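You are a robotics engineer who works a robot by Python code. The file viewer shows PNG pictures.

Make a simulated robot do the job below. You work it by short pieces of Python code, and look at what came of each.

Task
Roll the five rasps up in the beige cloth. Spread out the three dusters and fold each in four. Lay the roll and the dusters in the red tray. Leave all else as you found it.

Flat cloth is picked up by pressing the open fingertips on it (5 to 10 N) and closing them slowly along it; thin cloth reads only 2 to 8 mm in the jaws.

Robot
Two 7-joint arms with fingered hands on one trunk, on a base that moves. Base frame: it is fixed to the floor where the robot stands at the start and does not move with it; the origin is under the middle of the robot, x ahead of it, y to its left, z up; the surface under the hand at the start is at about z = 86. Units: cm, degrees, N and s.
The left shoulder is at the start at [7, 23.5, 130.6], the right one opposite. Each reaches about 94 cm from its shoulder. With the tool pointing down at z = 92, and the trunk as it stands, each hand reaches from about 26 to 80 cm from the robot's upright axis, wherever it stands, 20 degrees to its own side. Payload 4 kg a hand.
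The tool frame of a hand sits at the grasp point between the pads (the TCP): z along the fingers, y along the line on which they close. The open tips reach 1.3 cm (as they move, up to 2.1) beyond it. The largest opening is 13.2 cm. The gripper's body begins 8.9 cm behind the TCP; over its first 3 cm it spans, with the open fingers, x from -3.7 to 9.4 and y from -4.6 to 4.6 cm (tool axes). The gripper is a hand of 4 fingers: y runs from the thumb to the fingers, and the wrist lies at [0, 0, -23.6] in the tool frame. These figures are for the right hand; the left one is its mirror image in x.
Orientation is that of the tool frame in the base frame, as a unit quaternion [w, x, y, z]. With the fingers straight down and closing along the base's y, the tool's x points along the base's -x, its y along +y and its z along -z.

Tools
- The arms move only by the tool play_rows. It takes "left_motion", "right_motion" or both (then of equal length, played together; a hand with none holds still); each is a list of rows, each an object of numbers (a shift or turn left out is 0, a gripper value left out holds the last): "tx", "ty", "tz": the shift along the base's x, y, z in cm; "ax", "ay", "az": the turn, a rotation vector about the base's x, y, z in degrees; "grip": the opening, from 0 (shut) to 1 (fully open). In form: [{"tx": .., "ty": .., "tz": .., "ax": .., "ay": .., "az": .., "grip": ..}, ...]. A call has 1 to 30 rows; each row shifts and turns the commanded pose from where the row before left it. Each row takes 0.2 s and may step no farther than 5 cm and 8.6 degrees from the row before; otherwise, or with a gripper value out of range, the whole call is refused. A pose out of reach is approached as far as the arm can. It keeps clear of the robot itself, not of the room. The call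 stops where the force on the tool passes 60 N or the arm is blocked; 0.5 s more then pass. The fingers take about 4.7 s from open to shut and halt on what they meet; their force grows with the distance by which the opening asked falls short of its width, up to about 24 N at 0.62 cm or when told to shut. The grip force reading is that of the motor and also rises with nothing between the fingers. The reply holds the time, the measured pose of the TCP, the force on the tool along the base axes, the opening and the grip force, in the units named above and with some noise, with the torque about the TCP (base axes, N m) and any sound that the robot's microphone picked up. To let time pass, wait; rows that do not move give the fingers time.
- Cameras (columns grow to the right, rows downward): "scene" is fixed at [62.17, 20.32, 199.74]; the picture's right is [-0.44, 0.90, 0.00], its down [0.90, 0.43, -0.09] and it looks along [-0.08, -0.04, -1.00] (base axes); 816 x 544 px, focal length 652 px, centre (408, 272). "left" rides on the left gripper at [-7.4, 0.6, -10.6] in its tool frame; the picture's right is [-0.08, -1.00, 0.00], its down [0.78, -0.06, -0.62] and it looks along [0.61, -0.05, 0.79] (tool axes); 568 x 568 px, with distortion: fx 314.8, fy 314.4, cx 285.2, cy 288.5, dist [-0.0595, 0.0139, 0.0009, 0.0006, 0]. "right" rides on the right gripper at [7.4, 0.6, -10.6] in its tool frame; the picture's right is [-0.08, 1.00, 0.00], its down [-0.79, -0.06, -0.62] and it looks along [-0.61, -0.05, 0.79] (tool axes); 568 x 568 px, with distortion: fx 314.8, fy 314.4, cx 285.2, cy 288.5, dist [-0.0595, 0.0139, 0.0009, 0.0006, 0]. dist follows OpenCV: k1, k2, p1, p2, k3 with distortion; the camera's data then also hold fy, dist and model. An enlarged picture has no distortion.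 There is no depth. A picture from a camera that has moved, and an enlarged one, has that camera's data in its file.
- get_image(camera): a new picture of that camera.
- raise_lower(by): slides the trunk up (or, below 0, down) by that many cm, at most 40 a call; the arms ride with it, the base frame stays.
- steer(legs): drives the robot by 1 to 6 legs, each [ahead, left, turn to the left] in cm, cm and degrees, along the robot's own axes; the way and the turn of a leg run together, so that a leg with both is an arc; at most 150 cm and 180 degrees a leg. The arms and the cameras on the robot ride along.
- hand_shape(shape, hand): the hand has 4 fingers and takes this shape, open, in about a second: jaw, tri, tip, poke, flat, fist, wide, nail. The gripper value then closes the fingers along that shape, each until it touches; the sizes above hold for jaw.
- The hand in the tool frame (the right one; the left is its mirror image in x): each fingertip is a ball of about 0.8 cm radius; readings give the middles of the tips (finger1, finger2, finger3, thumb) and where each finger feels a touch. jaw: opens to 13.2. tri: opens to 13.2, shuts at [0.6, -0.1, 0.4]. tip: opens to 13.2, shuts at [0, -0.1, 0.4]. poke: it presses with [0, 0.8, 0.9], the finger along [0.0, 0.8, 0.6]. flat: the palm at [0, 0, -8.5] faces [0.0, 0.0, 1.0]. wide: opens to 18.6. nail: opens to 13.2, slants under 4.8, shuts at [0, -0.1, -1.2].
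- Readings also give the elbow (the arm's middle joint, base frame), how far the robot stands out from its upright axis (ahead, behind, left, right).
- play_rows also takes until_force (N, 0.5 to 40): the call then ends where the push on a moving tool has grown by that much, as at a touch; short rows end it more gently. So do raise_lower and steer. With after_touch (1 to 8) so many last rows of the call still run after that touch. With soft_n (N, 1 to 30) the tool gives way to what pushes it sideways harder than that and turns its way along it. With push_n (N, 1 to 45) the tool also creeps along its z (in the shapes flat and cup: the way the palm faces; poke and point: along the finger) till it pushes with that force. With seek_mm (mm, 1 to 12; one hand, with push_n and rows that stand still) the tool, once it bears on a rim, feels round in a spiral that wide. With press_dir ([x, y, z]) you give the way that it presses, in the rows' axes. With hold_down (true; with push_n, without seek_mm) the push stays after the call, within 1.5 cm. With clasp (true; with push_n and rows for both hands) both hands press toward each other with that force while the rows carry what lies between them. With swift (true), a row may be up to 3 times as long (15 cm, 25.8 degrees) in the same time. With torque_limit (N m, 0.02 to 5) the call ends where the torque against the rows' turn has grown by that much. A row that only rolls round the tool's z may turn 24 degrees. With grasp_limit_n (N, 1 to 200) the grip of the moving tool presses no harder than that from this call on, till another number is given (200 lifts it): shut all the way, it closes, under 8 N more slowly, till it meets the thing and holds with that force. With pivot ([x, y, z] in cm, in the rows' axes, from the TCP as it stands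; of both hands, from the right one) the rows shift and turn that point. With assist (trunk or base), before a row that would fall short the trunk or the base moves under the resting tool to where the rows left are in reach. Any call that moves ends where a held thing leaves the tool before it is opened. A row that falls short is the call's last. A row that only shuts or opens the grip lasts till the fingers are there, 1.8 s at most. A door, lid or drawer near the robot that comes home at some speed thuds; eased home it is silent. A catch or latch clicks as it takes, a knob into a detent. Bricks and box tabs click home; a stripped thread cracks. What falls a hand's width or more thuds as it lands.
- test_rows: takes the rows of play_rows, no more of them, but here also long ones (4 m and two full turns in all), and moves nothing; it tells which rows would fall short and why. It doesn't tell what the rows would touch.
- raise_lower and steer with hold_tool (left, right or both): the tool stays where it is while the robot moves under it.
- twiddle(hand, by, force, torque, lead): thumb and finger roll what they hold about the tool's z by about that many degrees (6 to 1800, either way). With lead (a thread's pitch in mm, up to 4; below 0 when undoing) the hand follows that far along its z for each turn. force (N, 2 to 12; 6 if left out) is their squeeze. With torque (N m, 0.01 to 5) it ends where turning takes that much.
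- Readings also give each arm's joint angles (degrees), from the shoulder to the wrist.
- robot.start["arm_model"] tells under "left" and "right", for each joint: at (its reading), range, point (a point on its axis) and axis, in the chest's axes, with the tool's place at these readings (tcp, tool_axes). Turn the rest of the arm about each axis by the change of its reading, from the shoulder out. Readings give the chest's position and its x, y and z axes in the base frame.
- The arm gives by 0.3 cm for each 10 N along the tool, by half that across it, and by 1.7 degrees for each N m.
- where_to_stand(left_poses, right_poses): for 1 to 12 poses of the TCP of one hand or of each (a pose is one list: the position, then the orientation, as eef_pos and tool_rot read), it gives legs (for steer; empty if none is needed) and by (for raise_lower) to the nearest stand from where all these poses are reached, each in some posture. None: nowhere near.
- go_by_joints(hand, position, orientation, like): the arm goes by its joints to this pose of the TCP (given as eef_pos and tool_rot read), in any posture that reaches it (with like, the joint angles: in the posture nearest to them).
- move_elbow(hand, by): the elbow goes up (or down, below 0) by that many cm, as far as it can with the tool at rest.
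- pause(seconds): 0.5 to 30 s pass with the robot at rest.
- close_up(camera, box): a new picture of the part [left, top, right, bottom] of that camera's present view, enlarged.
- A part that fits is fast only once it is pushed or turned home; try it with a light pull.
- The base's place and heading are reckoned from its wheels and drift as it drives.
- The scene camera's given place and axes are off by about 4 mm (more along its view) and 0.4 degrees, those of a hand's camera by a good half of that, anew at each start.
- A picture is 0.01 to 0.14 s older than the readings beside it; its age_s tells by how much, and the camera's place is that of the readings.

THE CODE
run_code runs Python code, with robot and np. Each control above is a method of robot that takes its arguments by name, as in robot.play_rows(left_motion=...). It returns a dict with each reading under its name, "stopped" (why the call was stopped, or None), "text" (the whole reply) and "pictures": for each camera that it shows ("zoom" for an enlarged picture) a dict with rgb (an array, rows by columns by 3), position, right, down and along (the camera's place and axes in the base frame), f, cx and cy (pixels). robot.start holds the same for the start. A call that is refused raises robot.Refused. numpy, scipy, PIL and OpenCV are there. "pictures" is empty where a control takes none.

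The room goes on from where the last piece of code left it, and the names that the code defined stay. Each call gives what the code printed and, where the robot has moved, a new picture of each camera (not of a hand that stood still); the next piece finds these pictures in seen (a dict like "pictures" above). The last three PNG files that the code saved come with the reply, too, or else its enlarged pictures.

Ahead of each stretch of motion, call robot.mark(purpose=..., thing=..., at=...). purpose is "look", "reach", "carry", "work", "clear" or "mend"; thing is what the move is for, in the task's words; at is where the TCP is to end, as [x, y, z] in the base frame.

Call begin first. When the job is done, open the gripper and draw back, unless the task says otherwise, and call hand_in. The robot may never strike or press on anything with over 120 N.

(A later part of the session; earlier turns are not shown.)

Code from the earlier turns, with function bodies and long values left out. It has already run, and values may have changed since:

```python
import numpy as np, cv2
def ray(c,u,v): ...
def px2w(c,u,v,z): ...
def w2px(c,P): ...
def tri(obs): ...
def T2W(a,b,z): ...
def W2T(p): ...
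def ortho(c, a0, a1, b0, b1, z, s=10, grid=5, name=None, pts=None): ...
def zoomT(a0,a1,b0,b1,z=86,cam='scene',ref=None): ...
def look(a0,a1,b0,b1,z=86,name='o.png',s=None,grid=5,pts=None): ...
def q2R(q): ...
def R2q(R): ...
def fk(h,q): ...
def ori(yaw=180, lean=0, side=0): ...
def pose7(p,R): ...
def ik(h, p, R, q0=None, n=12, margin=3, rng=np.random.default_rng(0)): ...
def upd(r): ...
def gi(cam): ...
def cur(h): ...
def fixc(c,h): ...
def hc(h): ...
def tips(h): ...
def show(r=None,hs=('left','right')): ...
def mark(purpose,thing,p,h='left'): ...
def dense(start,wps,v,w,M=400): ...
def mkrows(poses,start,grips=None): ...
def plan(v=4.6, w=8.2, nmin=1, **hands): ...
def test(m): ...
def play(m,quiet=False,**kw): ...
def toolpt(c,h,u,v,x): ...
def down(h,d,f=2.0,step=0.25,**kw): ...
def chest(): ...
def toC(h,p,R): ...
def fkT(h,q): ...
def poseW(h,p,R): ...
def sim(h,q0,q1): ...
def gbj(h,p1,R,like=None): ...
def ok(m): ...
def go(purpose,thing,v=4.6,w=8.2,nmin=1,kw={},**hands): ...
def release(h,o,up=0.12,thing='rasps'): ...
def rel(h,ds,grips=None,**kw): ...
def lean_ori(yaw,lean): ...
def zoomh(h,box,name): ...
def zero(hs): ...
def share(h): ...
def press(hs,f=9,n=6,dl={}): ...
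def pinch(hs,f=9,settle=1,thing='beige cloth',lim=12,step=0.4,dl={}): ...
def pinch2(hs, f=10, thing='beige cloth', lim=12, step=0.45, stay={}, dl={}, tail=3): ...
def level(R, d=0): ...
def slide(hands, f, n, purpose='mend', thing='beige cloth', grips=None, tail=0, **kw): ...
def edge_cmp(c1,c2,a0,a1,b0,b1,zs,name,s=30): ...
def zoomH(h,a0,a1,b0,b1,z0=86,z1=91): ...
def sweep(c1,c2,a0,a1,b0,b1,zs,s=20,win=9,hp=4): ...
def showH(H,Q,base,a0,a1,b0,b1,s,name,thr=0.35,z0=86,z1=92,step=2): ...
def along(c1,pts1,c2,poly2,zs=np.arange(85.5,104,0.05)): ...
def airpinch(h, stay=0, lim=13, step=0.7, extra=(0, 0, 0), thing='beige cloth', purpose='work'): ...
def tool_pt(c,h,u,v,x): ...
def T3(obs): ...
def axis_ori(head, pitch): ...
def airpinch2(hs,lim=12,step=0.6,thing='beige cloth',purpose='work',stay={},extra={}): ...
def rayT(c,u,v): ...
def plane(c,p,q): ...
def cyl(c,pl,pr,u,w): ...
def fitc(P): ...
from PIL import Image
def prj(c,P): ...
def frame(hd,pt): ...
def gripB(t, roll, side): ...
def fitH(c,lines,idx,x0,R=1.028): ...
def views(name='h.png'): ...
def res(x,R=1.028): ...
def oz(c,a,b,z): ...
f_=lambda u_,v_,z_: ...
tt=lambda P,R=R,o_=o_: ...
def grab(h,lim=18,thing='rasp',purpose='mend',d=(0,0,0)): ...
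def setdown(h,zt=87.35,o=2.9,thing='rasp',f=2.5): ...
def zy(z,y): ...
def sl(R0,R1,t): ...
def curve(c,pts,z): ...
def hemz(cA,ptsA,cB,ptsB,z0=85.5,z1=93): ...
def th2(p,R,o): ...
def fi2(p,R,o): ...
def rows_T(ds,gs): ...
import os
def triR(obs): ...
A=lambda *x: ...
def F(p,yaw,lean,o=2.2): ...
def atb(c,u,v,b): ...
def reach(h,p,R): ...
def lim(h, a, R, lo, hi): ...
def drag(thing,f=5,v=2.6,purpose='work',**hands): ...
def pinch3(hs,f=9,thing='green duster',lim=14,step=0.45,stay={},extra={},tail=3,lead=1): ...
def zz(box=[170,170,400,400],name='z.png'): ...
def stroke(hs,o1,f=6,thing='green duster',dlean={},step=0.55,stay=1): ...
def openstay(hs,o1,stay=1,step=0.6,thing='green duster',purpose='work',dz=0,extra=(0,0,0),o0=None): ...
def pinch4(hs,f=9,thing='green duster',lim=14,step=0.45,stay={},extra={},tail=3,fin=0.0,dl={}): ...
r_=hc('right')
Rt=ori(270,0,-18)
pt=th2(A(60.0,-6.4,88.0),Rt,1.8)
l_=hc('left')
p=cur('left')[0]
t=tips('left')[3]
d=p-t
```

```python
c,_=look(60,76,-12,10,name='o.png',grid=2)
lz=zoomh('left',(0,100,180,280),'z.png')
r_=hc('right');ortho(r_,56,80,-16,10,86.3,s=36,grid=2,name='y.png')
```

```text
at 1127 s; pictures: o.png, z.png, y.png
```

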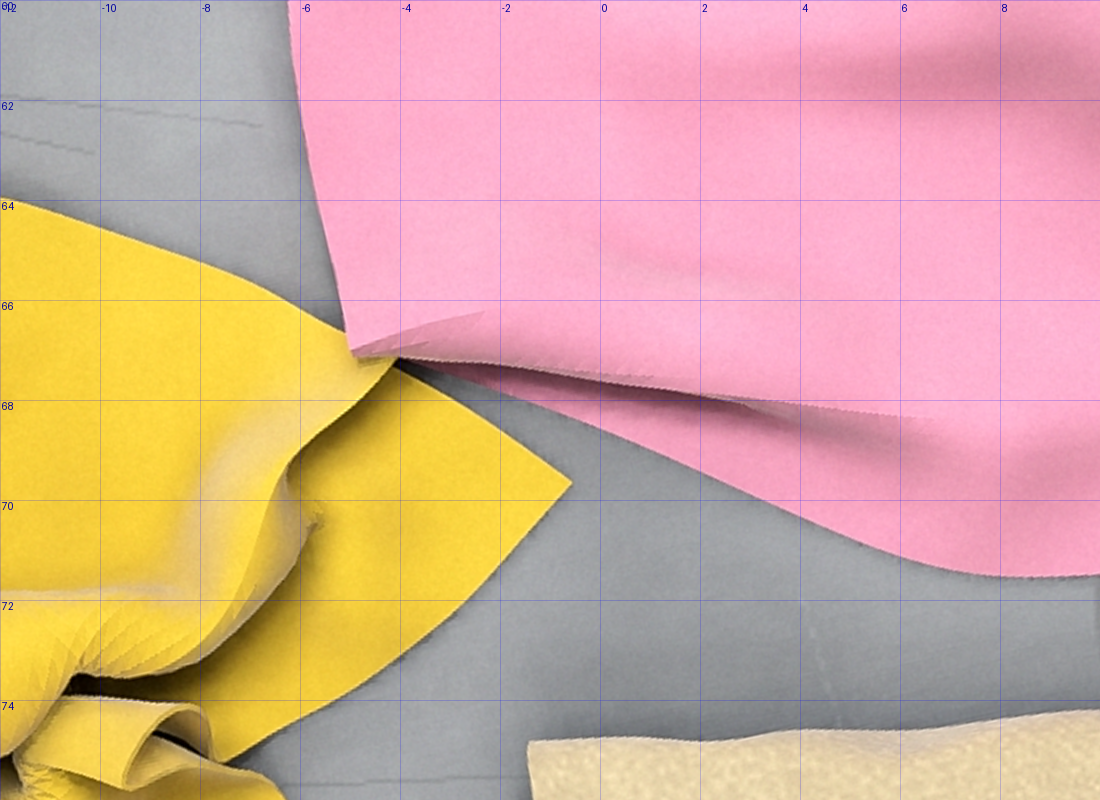

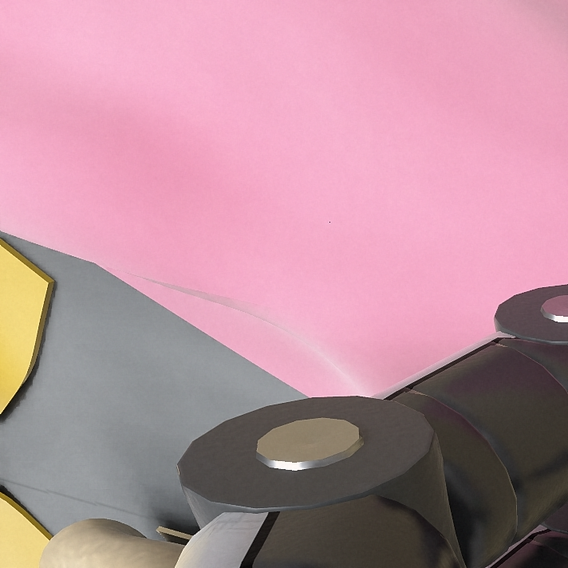

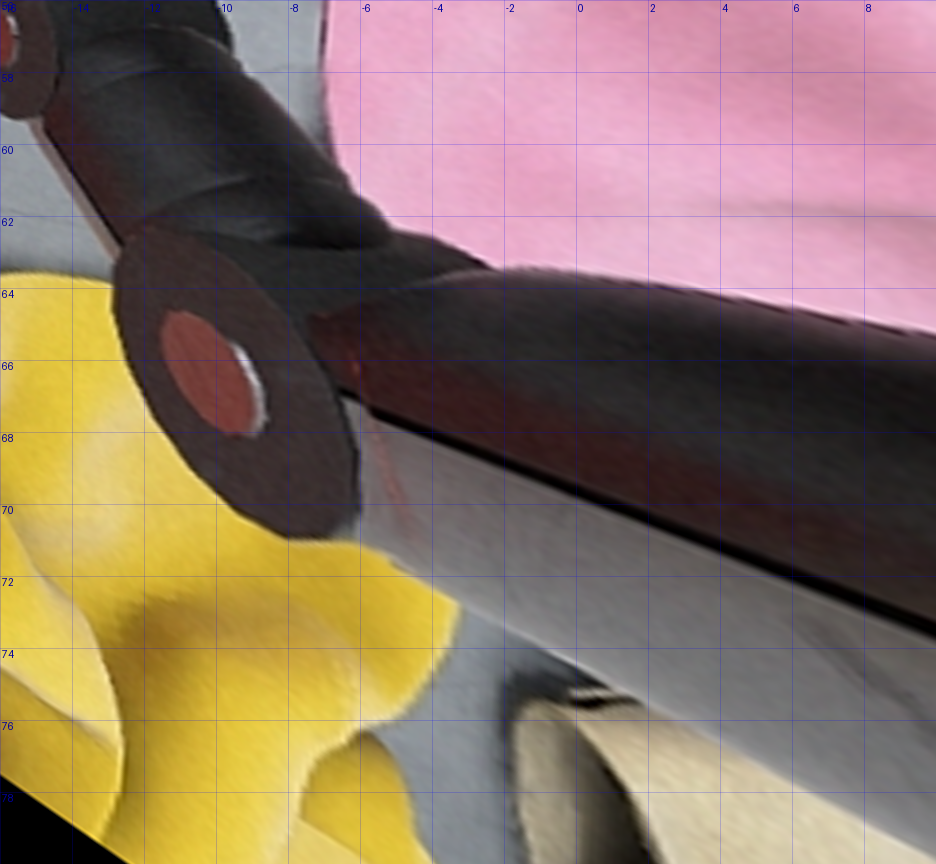

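```python
mark('work','pink duster',cur('left')[0],'left')
press(['left'],f=8,n=3)
go('reach','yellow duster',right=[(A(60,-15,96),ori(180),1.8),(A(67.4,-10.5,90.5),ori(180),1.8),(A(67.5,-10.4,88.6),ori(180),1.8)])
print(tips('right'))
r_=hc('right');ortho(r_,58,78,-18,6,86.3,s=36,grid=2,name='y.png',pts=[t[:2] for t in tips('right')]);rz=zoomh('right',(170,290,400,480),'z.png')
```

```text
left thumb share,F,x (1.08, 11.1, 0.4) z 88.09 tips z [0.53 0.43 0.64 0.53] [0.21, -0.04, 0.04] None
t 1131.2 stopped None chest [ 13.07  10.91 130.57]
  right T [ 67.52 -10.26  88.59] y [-1.    0.    0.01] z [-0.01  0.   -1.  ] F [-0.49  0.12  0.6 ] open 1.73 gf 0.0 q [ 101.   29. -126.   94.  -58.    8.  -26.]
  >> left_still pressing with: 8 | right joints allow a turn about the tool's z of: [210.0, -150.0]
[[ 65.8  -12.62  88.18]
 [ 65.76 -10.24  88.03]
 [ 65.88  -7.93  88.05]
 [ 69.47 -10.27  88.17]]
at 1131 s; pictures: scene, right, left, y.png, z.png
```

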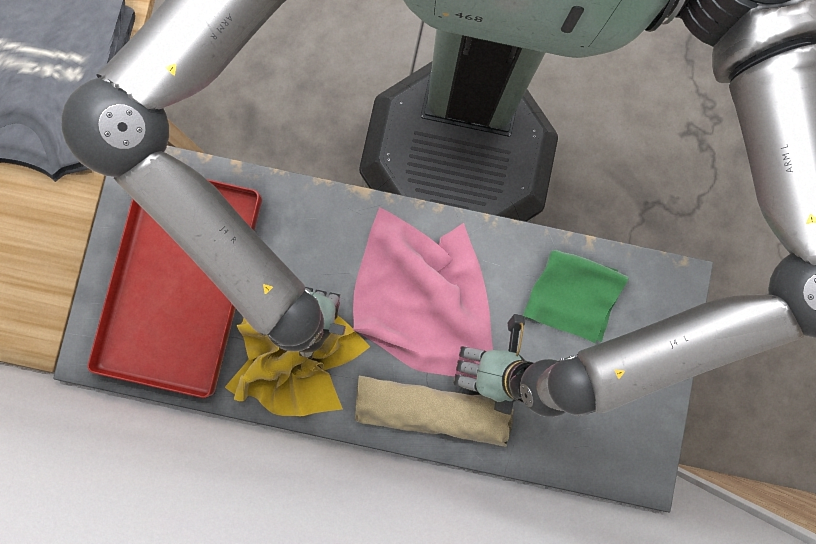

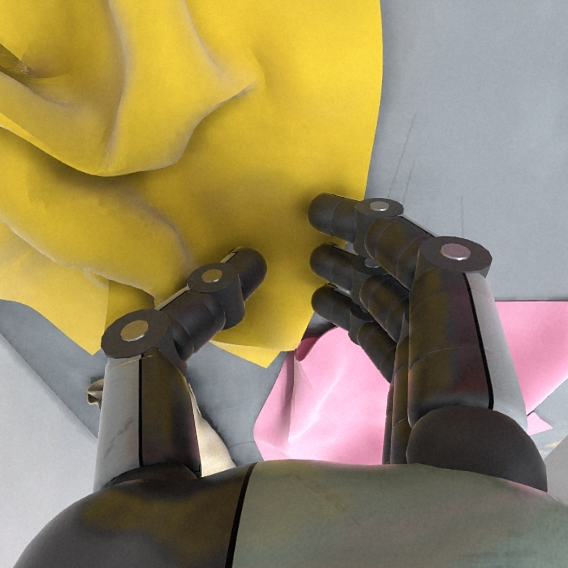

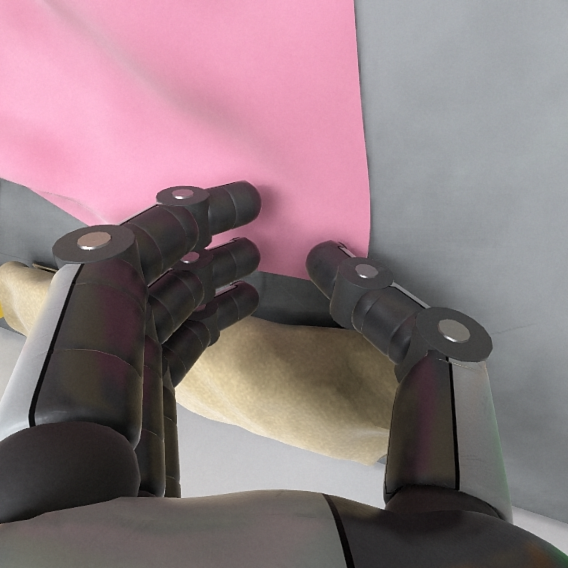

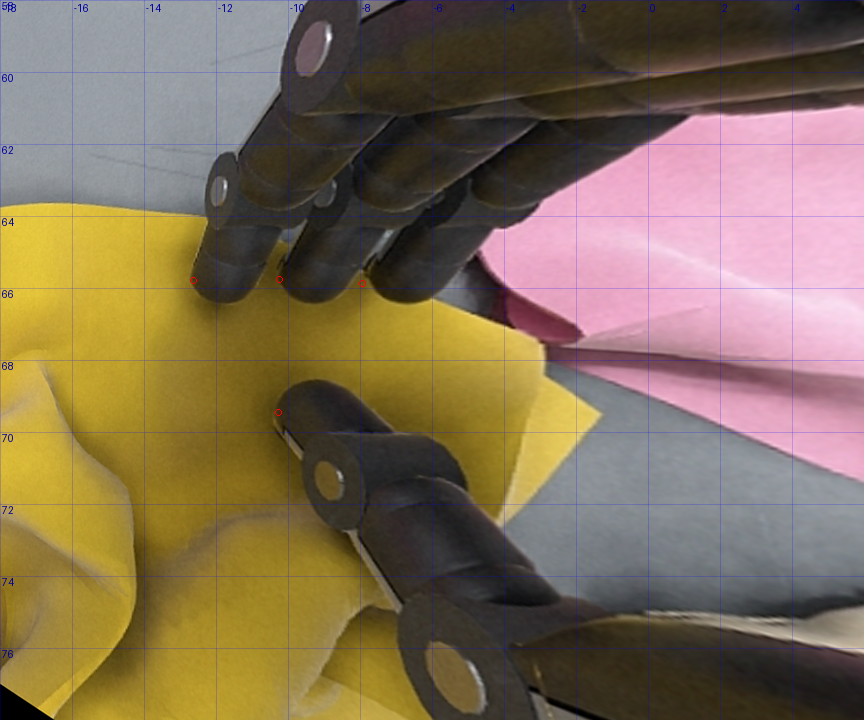

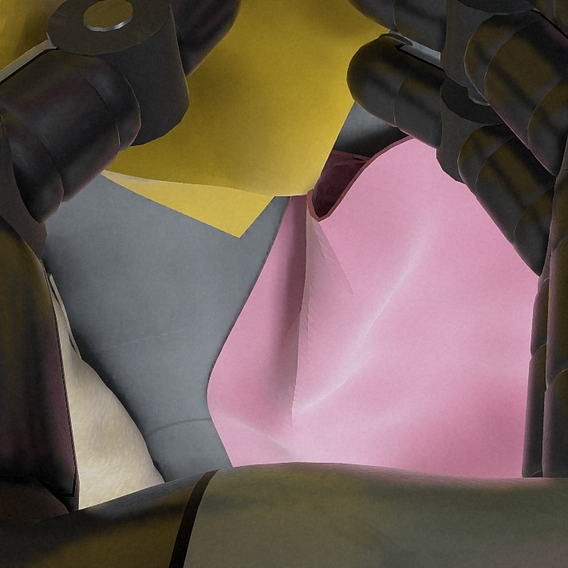

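```python
go('reach','yellow duster',v=1.2,right=[(A(68.0,-11.0,87.6),ori(180),1.8)])
zero(['right']);mark('work','yellow duster',cur('right')[0],'right')
press(['right'],f=6,n=4)
drag('yellow duster',f=6,v=1.8,right=[(68.8,-15,180),(69.5,-19.5,180)])
c,_=look(40,86,-28,30,name='o.png')
r_=hc('right');ortho(r_,58,78,-22,6,86.3,s=36,grid=2,name='y.png',pts=[t[:2] for t in tips('right')])
```

```text
t 1132.1 stopped None chest [ 13.06  10.93 130.57]
  right T [ 68.01 -11.11  87.58] y [-1. -0. -0.] z [ 0. -0. -1.] F [-0.12 -0.07  0.9 ] open 1.73 gf 0.0 q [ 100.   30. -127.   93.  -57.    7.  -28.]
  >> left_still pressing with: 8 | right joints allow a turn about the tool's z of: [210.0, -150.0]
right thumb share,F,x (1.2, 5.3, -1.9) z 87.5 tips z [0.42 0.46 0.56 0.39] [0.13, -0.09, 0.01] None
t 1135.2 stopped None chest [ 12.97  10.91 130.57]
  right T [ 69.5 -19.4  87.5] y [-1. -0. -0.] z [ 0.  0. -1.] F [-1.08  1.5   7.1 ] open 1.85 gf 0.0 q [ 101.   37. -130.   88.  -56.    9.  -39.]
  >> left_still pressing with: 8 | right joints allow a turn about the tool's z of: [220.0, -140.0]
at 1135 s; pictures: scene, right, o.png, y.png
```

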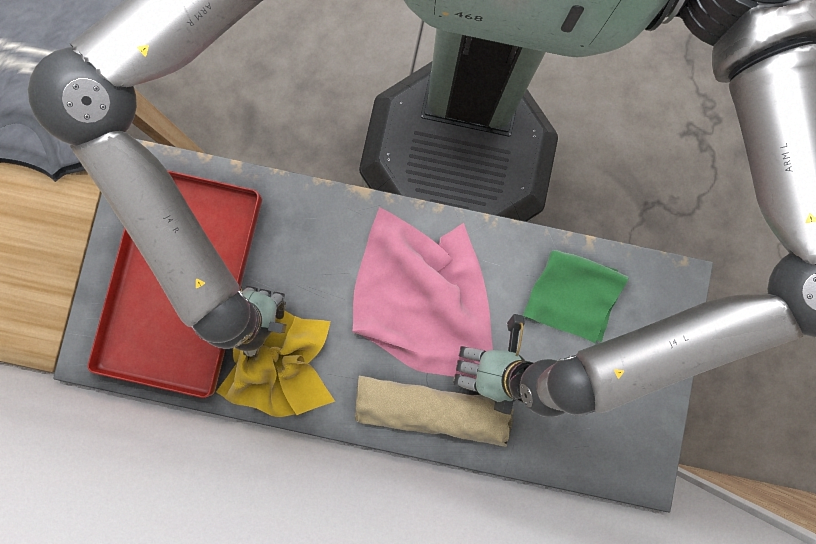

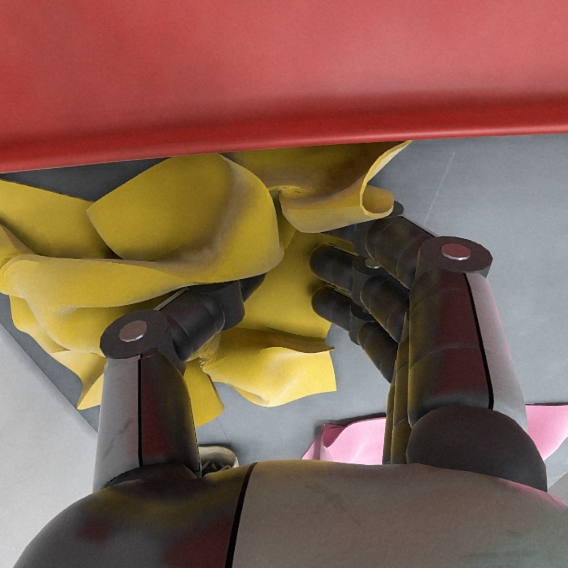

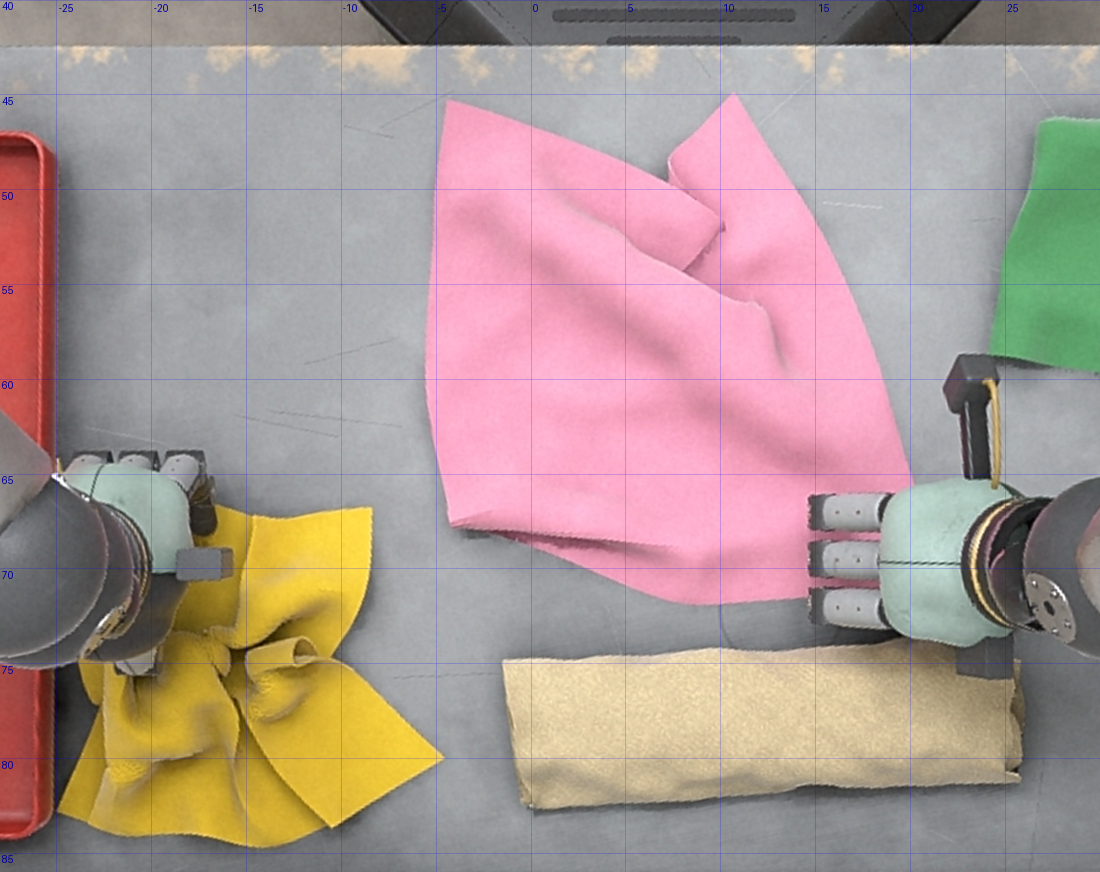

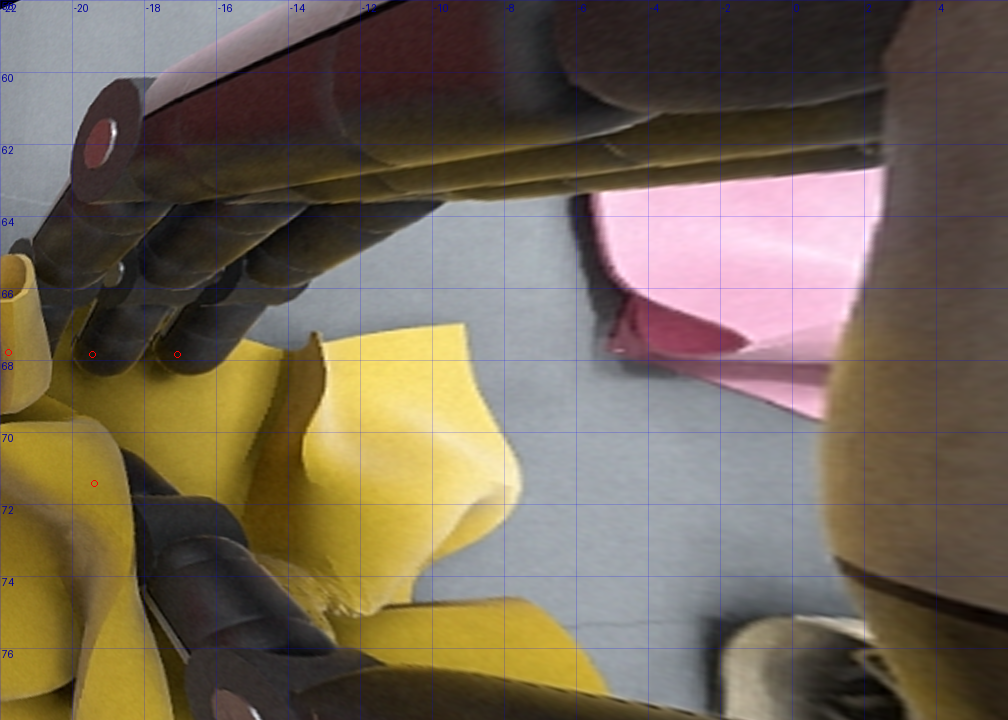

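```python
Rr_=ori(180,-15)
pt=th2(A(47.2,-3.0,87.15),Rr_,1.8);p=cur('right')[0]
go('reach','pink duster',right=[(p+A(-0.6,1.2,1.2),None,None),(p+A(-2.5,3.5,6.5),None,None),(A(52,-7,94),ori(180,-10),None),(pt+A(0.3,0,2.0),Rr_,None),(pt+A(0,0,0.7),Rr_,None)])
print(tips('right'))
r_=hc('right');ortho(r_,41,58,-10,8,86.2,s=45,grid=2,name='y.png',pts=[t[:2] for t in tips('right')])
```

```text
t 1137.6 stopped None chest [ 13.01  10.9  130.52]
  right T [45.39 -3.07 88.52] y [-0.97  0.    0.26] z [-0.26 -0.   -0.97] F [-0.53 -0.08  1.1 ] open 1.85 gf 0.1 q [  95.   28. -119.  122.  -65.    5.    1.]
  >> left_still pressing with: 8 | right joints allow a turn about the tool's z of: [170.0, -180.0]
[[43.63 -5.43 88.56]
 [43.69 -3.09 88.5 ]
 [43.56 -0.78 88.4 ]
 [47.21 -3.07 87.8 ]]
at 1138 s; pictures: scene, right, y.png
```

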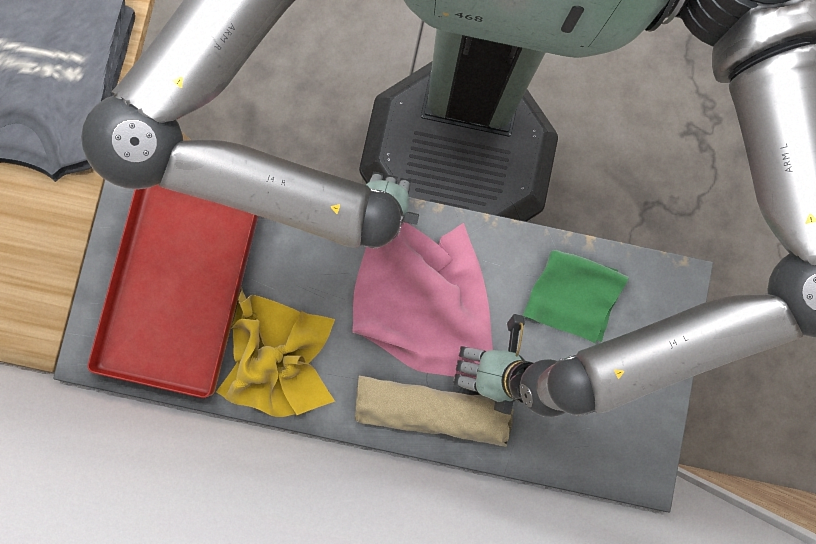

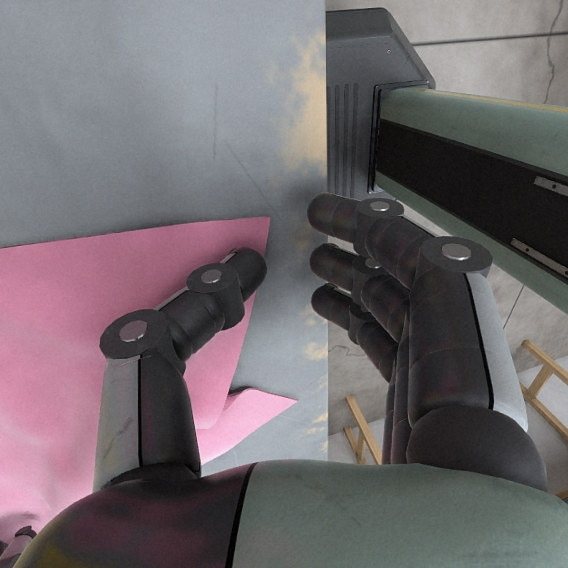

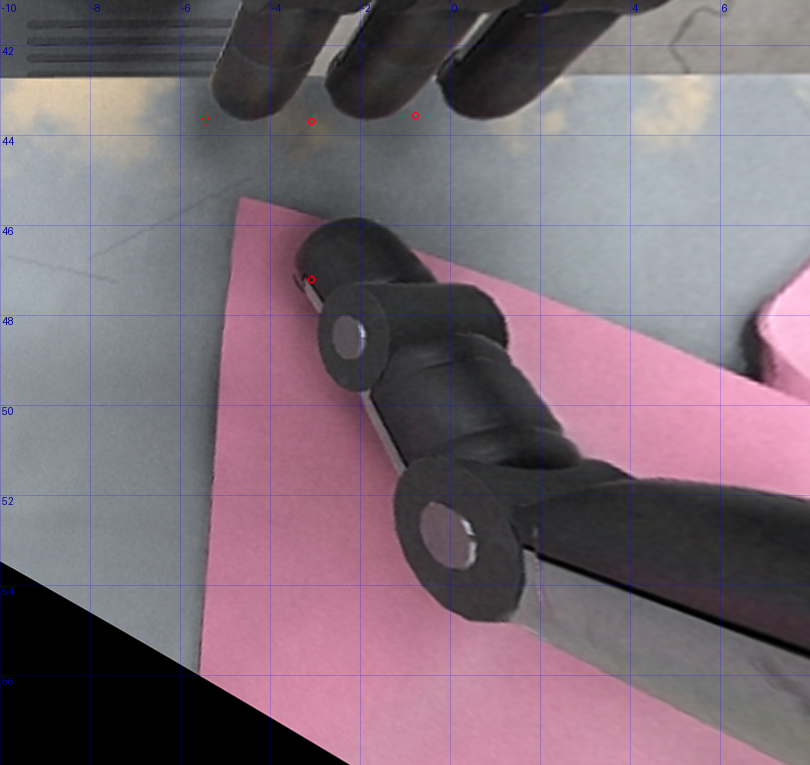

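```python
go('reach','pink duster',v=1.0,right=[(th2(A(47.3,-3.1,87.15),Rr_,1.8),Rr_,None)])
zero(['right']);mark('work','pink duster',cur('right')[0],'right')
press(['right'],f=7,n=4)
pl=cur('left')[0];pr=cur('right')[0]
drag('pink duster',f=7,v=0.7,left=[(pl[0]+1.0,pl[1]+0.2,270)],right=[(pr[0]-1.2,pr[1]-0.2,180)])
press(['right'],f=7,n=2)
c,_=look(40,86,-28,30,name='o.png')
```

```text
t 1138.1 stopped None chest [ 13.    10.92 130.52]
  right T [45.69 -3.15 88.03] y [-0.97  0.    0.26] z [-0.26 -0.   -0.97] F [-0.7  -0.34  1.5 ] open 1.85 gf 0.1 q [  94.   28. -119.  121.  -65.    4.    0.]
  >> left_still pressing with: 8 | right joints allow a turn about the tool's z of: [170.0, -180.0]
right thumb share,F,x (0.77, 4.8, 0.6) z 87.88000000000001 tips z [0.42 0.46 0.58 0.24] [0.06, -0.19, -0.01] None
t 1140.3 stopped None chest [ 12.99  10.91 130.51]
  left T [70.19 17.85 87.83] y [-0.   -0.95  0.31] z [-0.   -0.31 -0.95] F [-2.49 -0.53  6.8 ] open 1.68 gf 0.1 q [  93.   27. -119.   87.  -47.   13.   62.]
  right T [44.61 -3.32 88.03] y [-0.97  0.    0.25] z [-0.25 -0.   -0.97] F [ 0.9  -0.11  5.9 ] open 1.73 gf 0.0 q [  94.   29. -119.  124.  -65.    3.    2.]
  >> left joints allow a turn about the tool's z of: [250.0, -120.0] | right joints allow a turn about the tool's z of: [170.0, -180.0]
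right thumb share,F,x (0.14, 3.1, 0.8) z 87.97 tips z [0.42 0.46 0.58 0.39] [0.06, -0.12, 0.0] None
at 1141 s; pictures: scene, right, left, o.png
```

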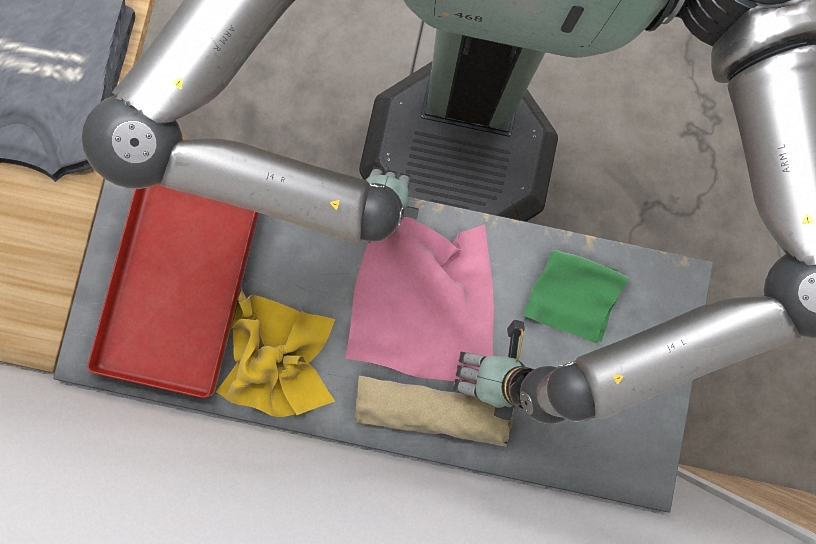

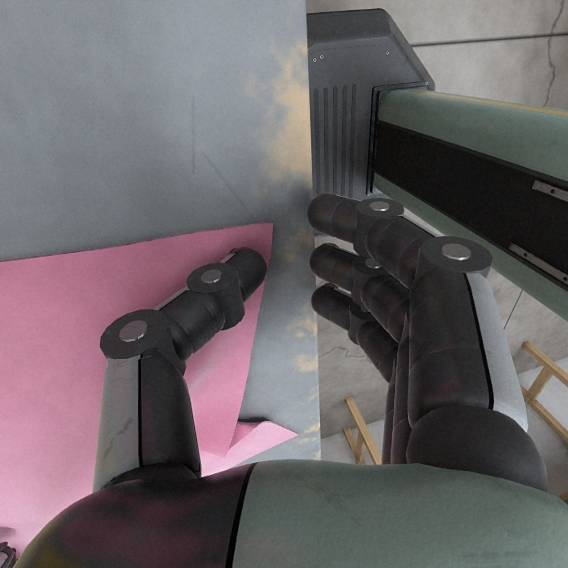

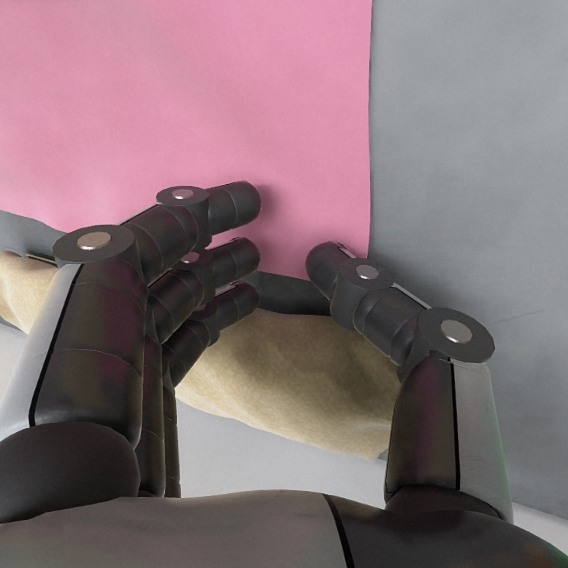

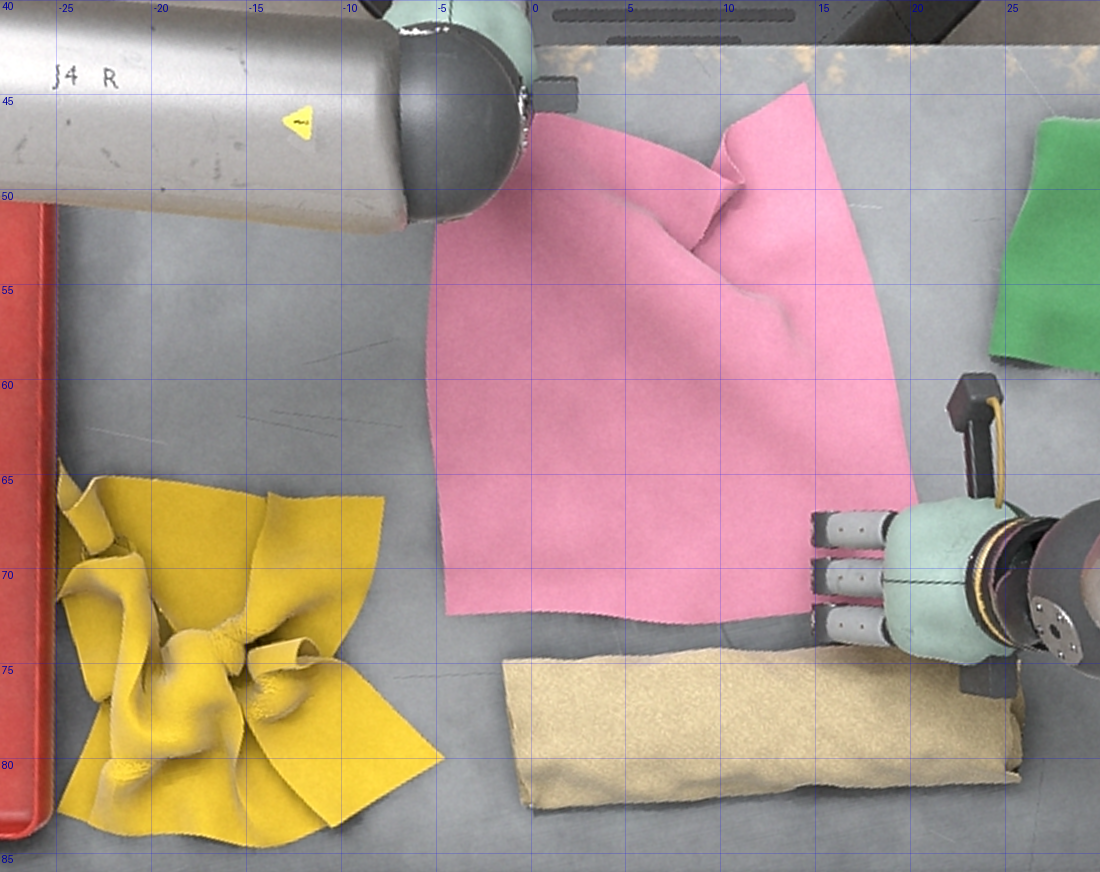

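```python
Rl_=ori(180,-15)
pt=th2(A(46.6,14.0,87.1),Rl_,1.8);p=cur('left')[0]
go('reach','pink duster',left=[(p+A(-0.5,0,2.5),None,None),(A(58,17,93),ori(225,-8,-8),None),(pt+A(0.5,0,2.2),Rl_,None),(pt+A(0,0,0.7),Rl_,None)])
print(tips('left'))
l_=hc('left');ortho(l_,41,58,4,24,86.2,s=45,grid=2,name='y.png',pts=[t[:2] for t in tips('left')])
```

```text
t 1145.4 stopped None chest [ 13.01  10.88 130.52]
  left T [44.95 14.02 88.4 ] y [-0.97 -0.    0.26] z [-0.26  0.   -0.97] F [-0.78  0.19  0.2 ] open 1.73 gf 0.0 q [ 102.   10. -127.  118.  -51.   10.   12.]
  >> right_still pressing with: 7 | left joints allow a turn about the tool's z of: [190.0, -160.0]
[[43.16 16.33 88.34]
 [43.22 14.05 88.42]
 [43.15 11.72 88.22]
 [46.67 14.06 87.51]]
at 1145 s; pictures: scene, left, y.png
```

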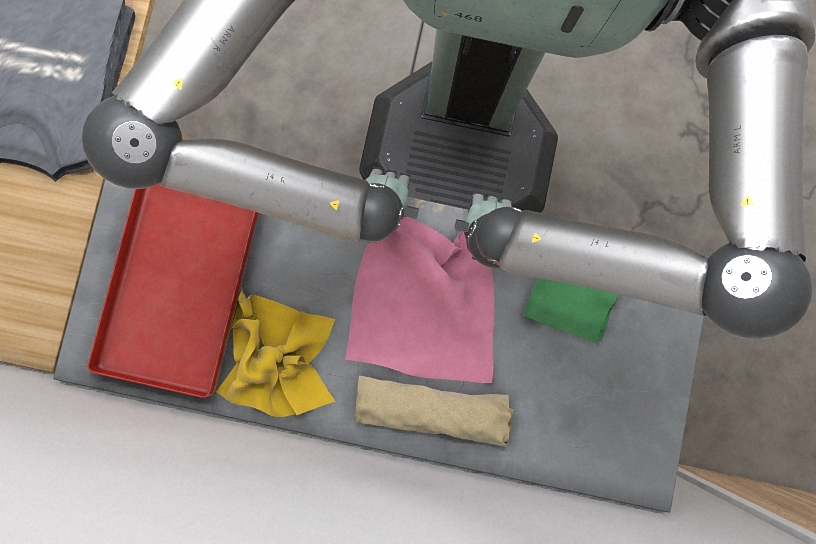

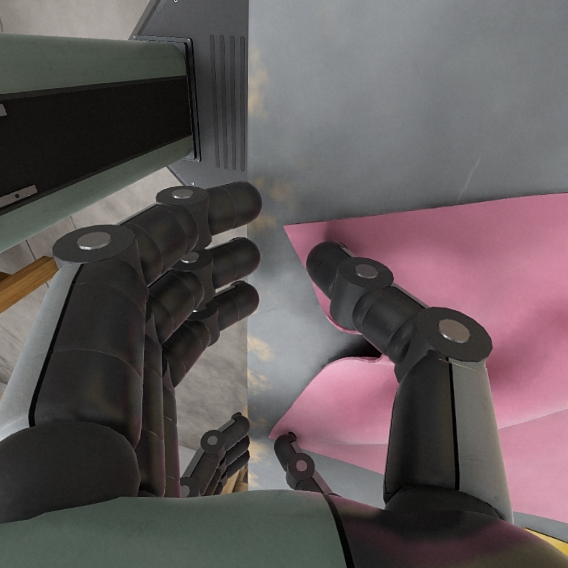

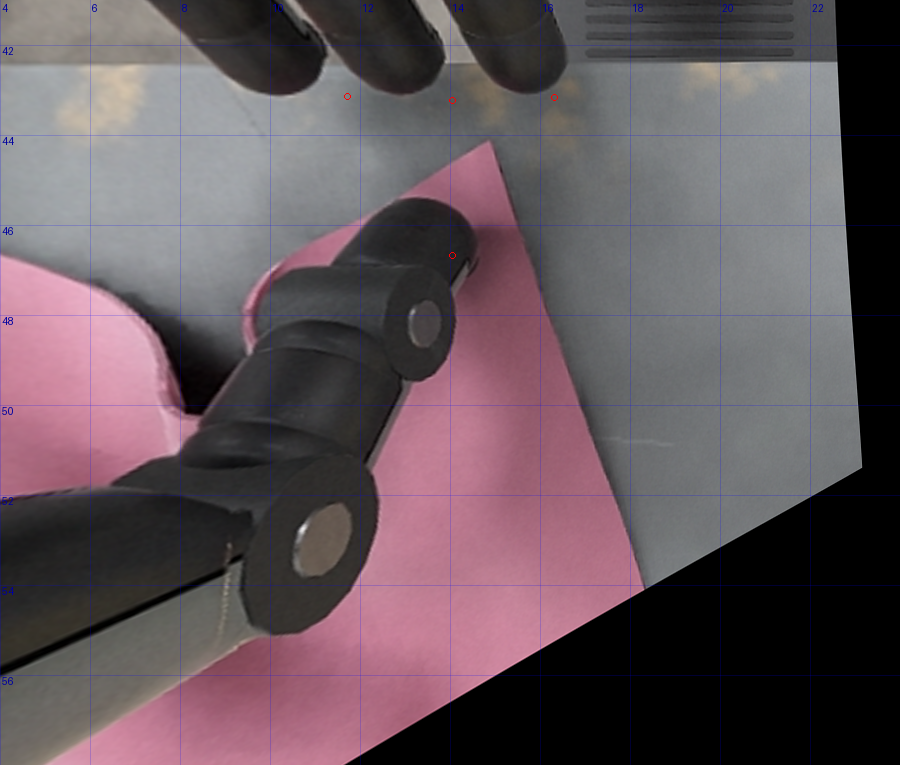

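```python
go('reach','pink duster',v=1.0,left=[(th2(A(46.6,14.1,87.05),Rl_,1.8),Rl_,None)])
zero(['left']);mark('work','pink duster',cur('left')[0],'left')
press(['left'],f=7,n=4)
pl=cur('left')[0];t=tips('left')[3]
drag('pink duster',f=7,v=1.2,left=[(pl[0]-0.4,pl[1]+19.3-t[1],180)])
c,_=look(40,86,-28,30,name='o.png');views()
```

```text
t 1146.8 stopped None chest [ 13.01  10.86 130.52]
  left T [44.95 14.05 87.93] y [-0.97  0.    0.26] z [-0.26 -0.01 -0.97] F [-0.19 -0.37  2.5 ] open 1.73 gf 0.0 q [ 101.   10. -127.  118.  -50.    9.   12.]
  >> right_still pressing with: 7 | left joints allow a turn about the tool's z of: [190.0, -170.0]
left thumb share,F,x (1.14, 5.7, -0.7) z 87.78 tips z [0.53 0.43 0.64 0.11] [0.09, -0.26, 0.01] None
t 1149.8 stopped None chest [ 12.97  10.87 130.52]
  left T [44.4  19.3  87.94] y [-0.97  0.    0.26] z [-0.26 -0.01 -0.97] F [-0.93 -1.73  6.7 ] open 1.9 gf 0.0 q [ 103.   18. -130.  123.  -50.    6.    7.]
  >> right_still pressing with: 7 | left joints allow a turn about the tool's z of: [180.0, -170.0]
at 1150 s; pictures: scene, left, o.png, h.png
```

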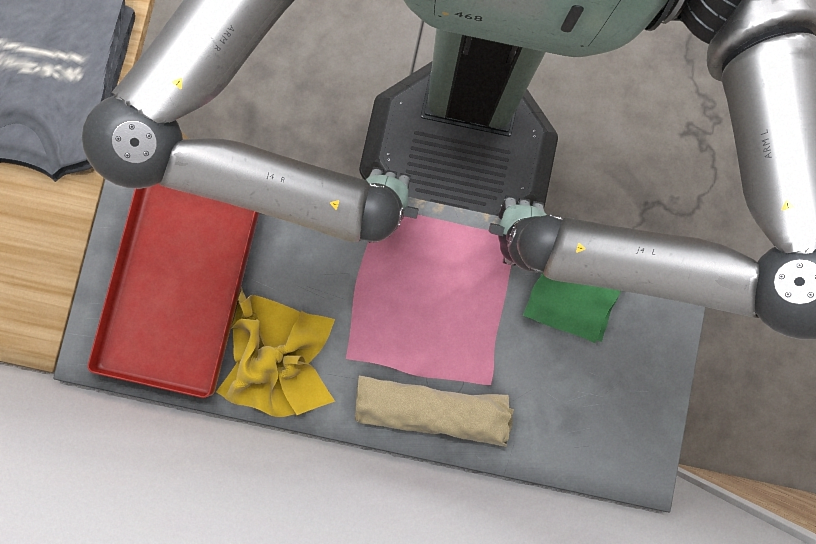

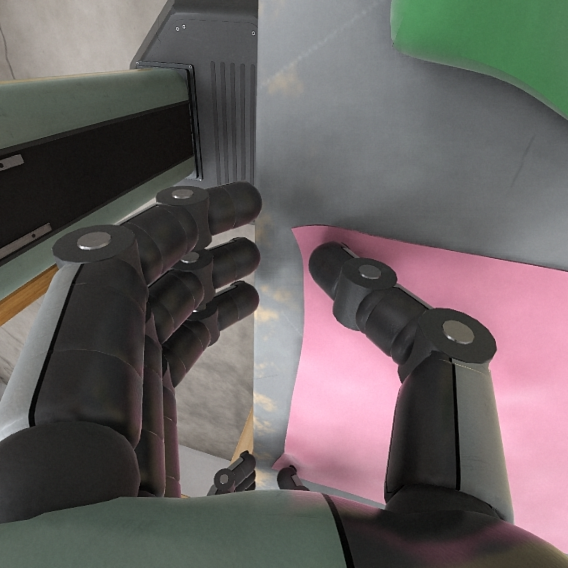

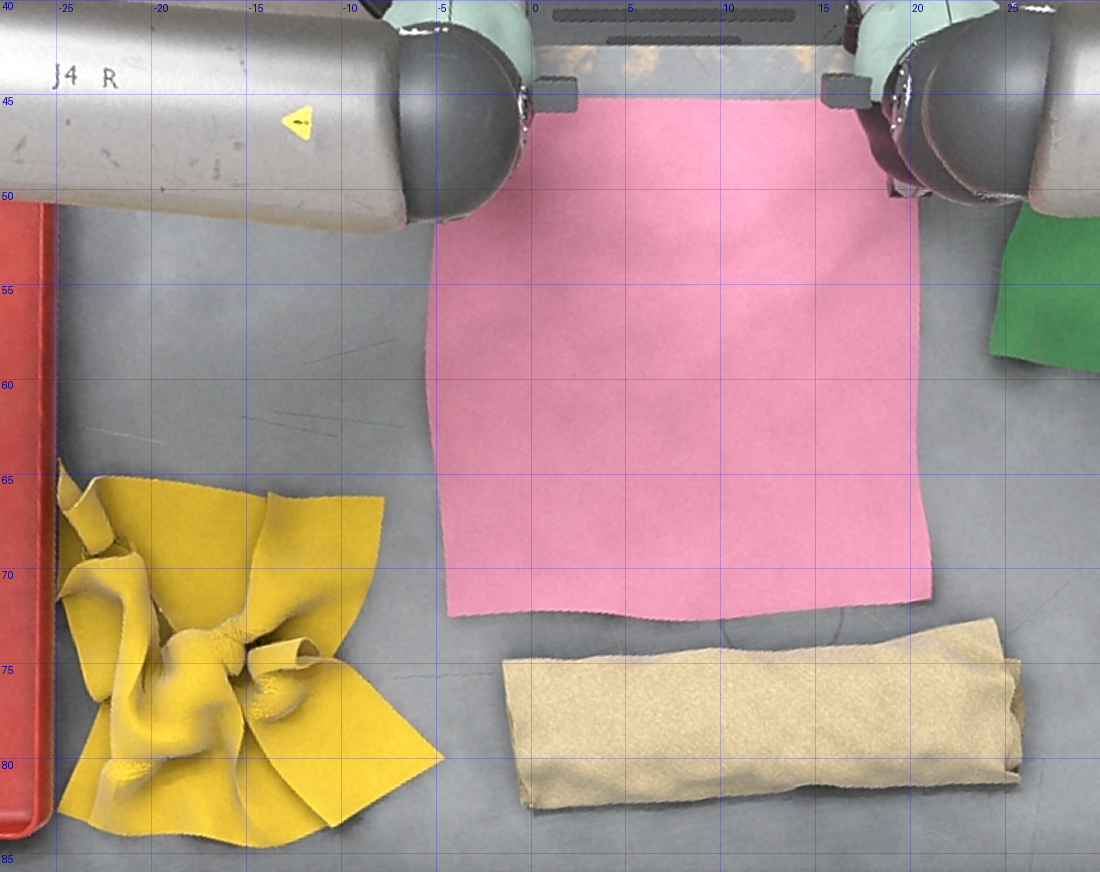

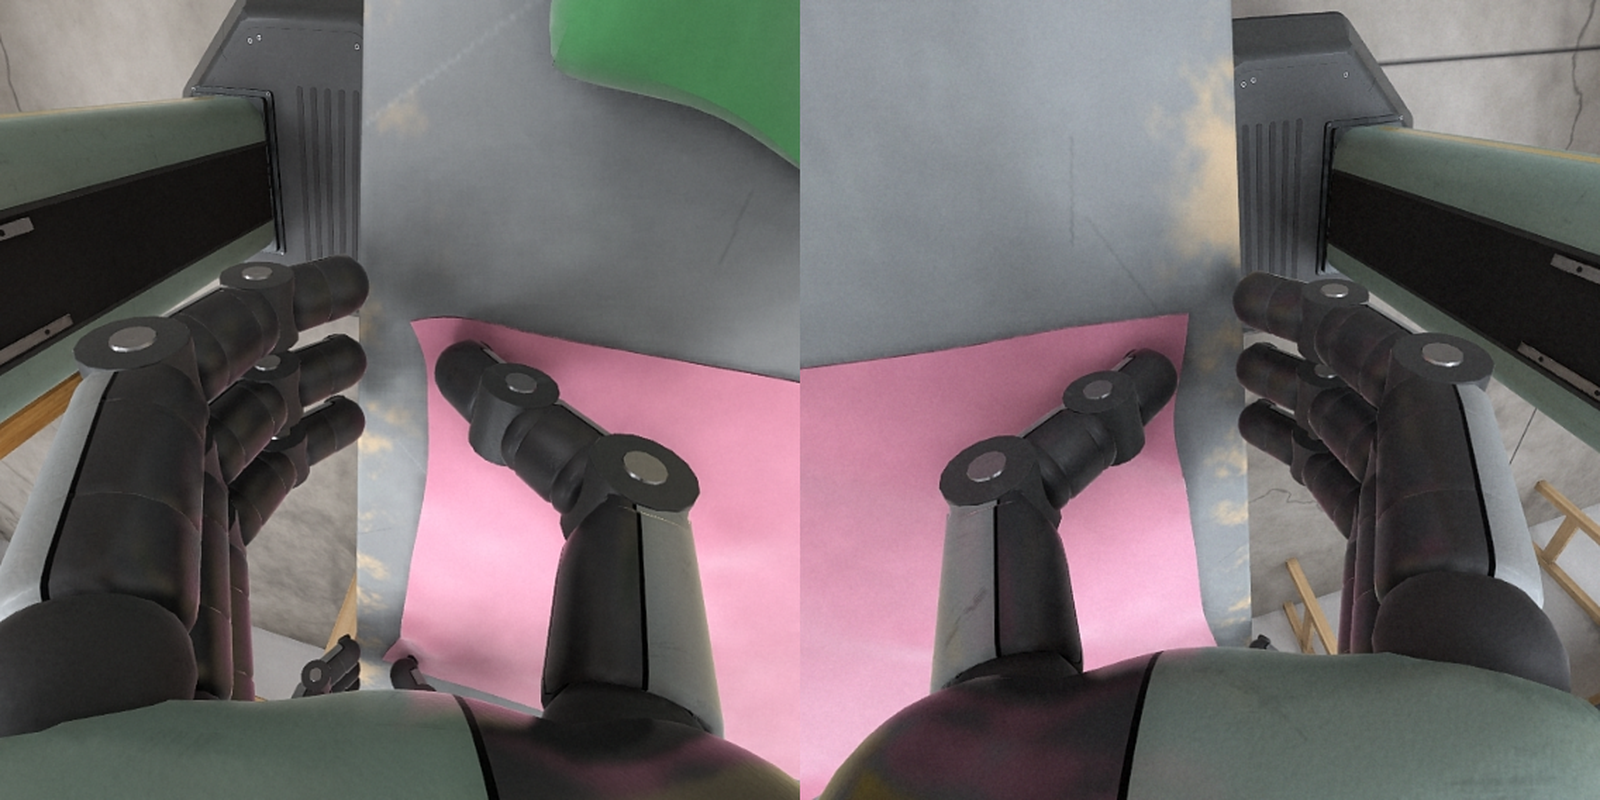

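```python
pl=cur('left')[0];pr=cur('right')[0];R0=ori(180)
go('reach','pink duster',left=[(pl+A(0.5,0,2),None,4.0),(A(54,18,91.5),ori(180,-5),4.0),(A(58.2,17.3,89.6),R0,4.0)],
   right=[(pr+A(0.5,0,2),None,4.0),(A(54,-2.6,91.5),ori(180,-5),4.0),(A(58.6,-2.4,89.7),R0,4.0)])
c,_=look(40,78,-12,28,name='o.png',grid=2)
def both(a0,a1,bl,br,z=86.15,s=30,name='y.png'):
    l_=hc('left');r_=hc('right')
    ortho(r_,a0,a1,br[0],br[1],z,s=s,grid=2,name='y1.png',pts=[t[:2] for t in tips('right')]);ortho(l_,a0,a1,bl[0],bl[1],z,s=s,grid=2,name='y2.png',pts=[t[:2] for t in tips('left')])
    Image.fromarray(np.hstack([np.array(Image.open('y1.png').convert('RGB')),np.array(Image.open('y2.png').convert('RGB'))])).save(name);os.remove('y1.png');os.remove('y2.png')
both(42,76,(6,24),(-9,9))
print(tips('left'),tips('right'))
```

```text
t 1151.7 stopped None chest [ 13.13  10.87 130.49]
  left T [58.25 17.41 89.39] y [-1.  0.  0.] z [-0.  0. -1.] F [-0.51  0.02  0.4 ] open 3.89 gf 0.0 q [ 104.   16. -127.  110.  -54.    2.    0.]
  right T [58.55 -2.41 89.47] y [-1.   -0.    0.01] z [-0.01 -0.   -1.  ] F [-0.73 -0.03  0.6 ] open 3.98 gf 0.0 q [  98.   26. -118.  110.  -64.   -1.   -8.]
  >> left joints allow a turn about the tool's z of: [180.0, -180.0] | right joints allow a turn about the tool's z of: [180.0, -170.0]
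[[55.4  19.72 88.95]
 [55.49 17.41 88.91]
 [55.48 15.01 88.81]
 [61.25 17.39 88.92]] [[55.75 -4.69 88.94]
 [55.74 -2.38 89.02]
 [55.76 -0.1  89.01]
 [61.54 -2.39 89.04]]
at 1152 s; pictures: scene, right, left, o.png, y.png
```

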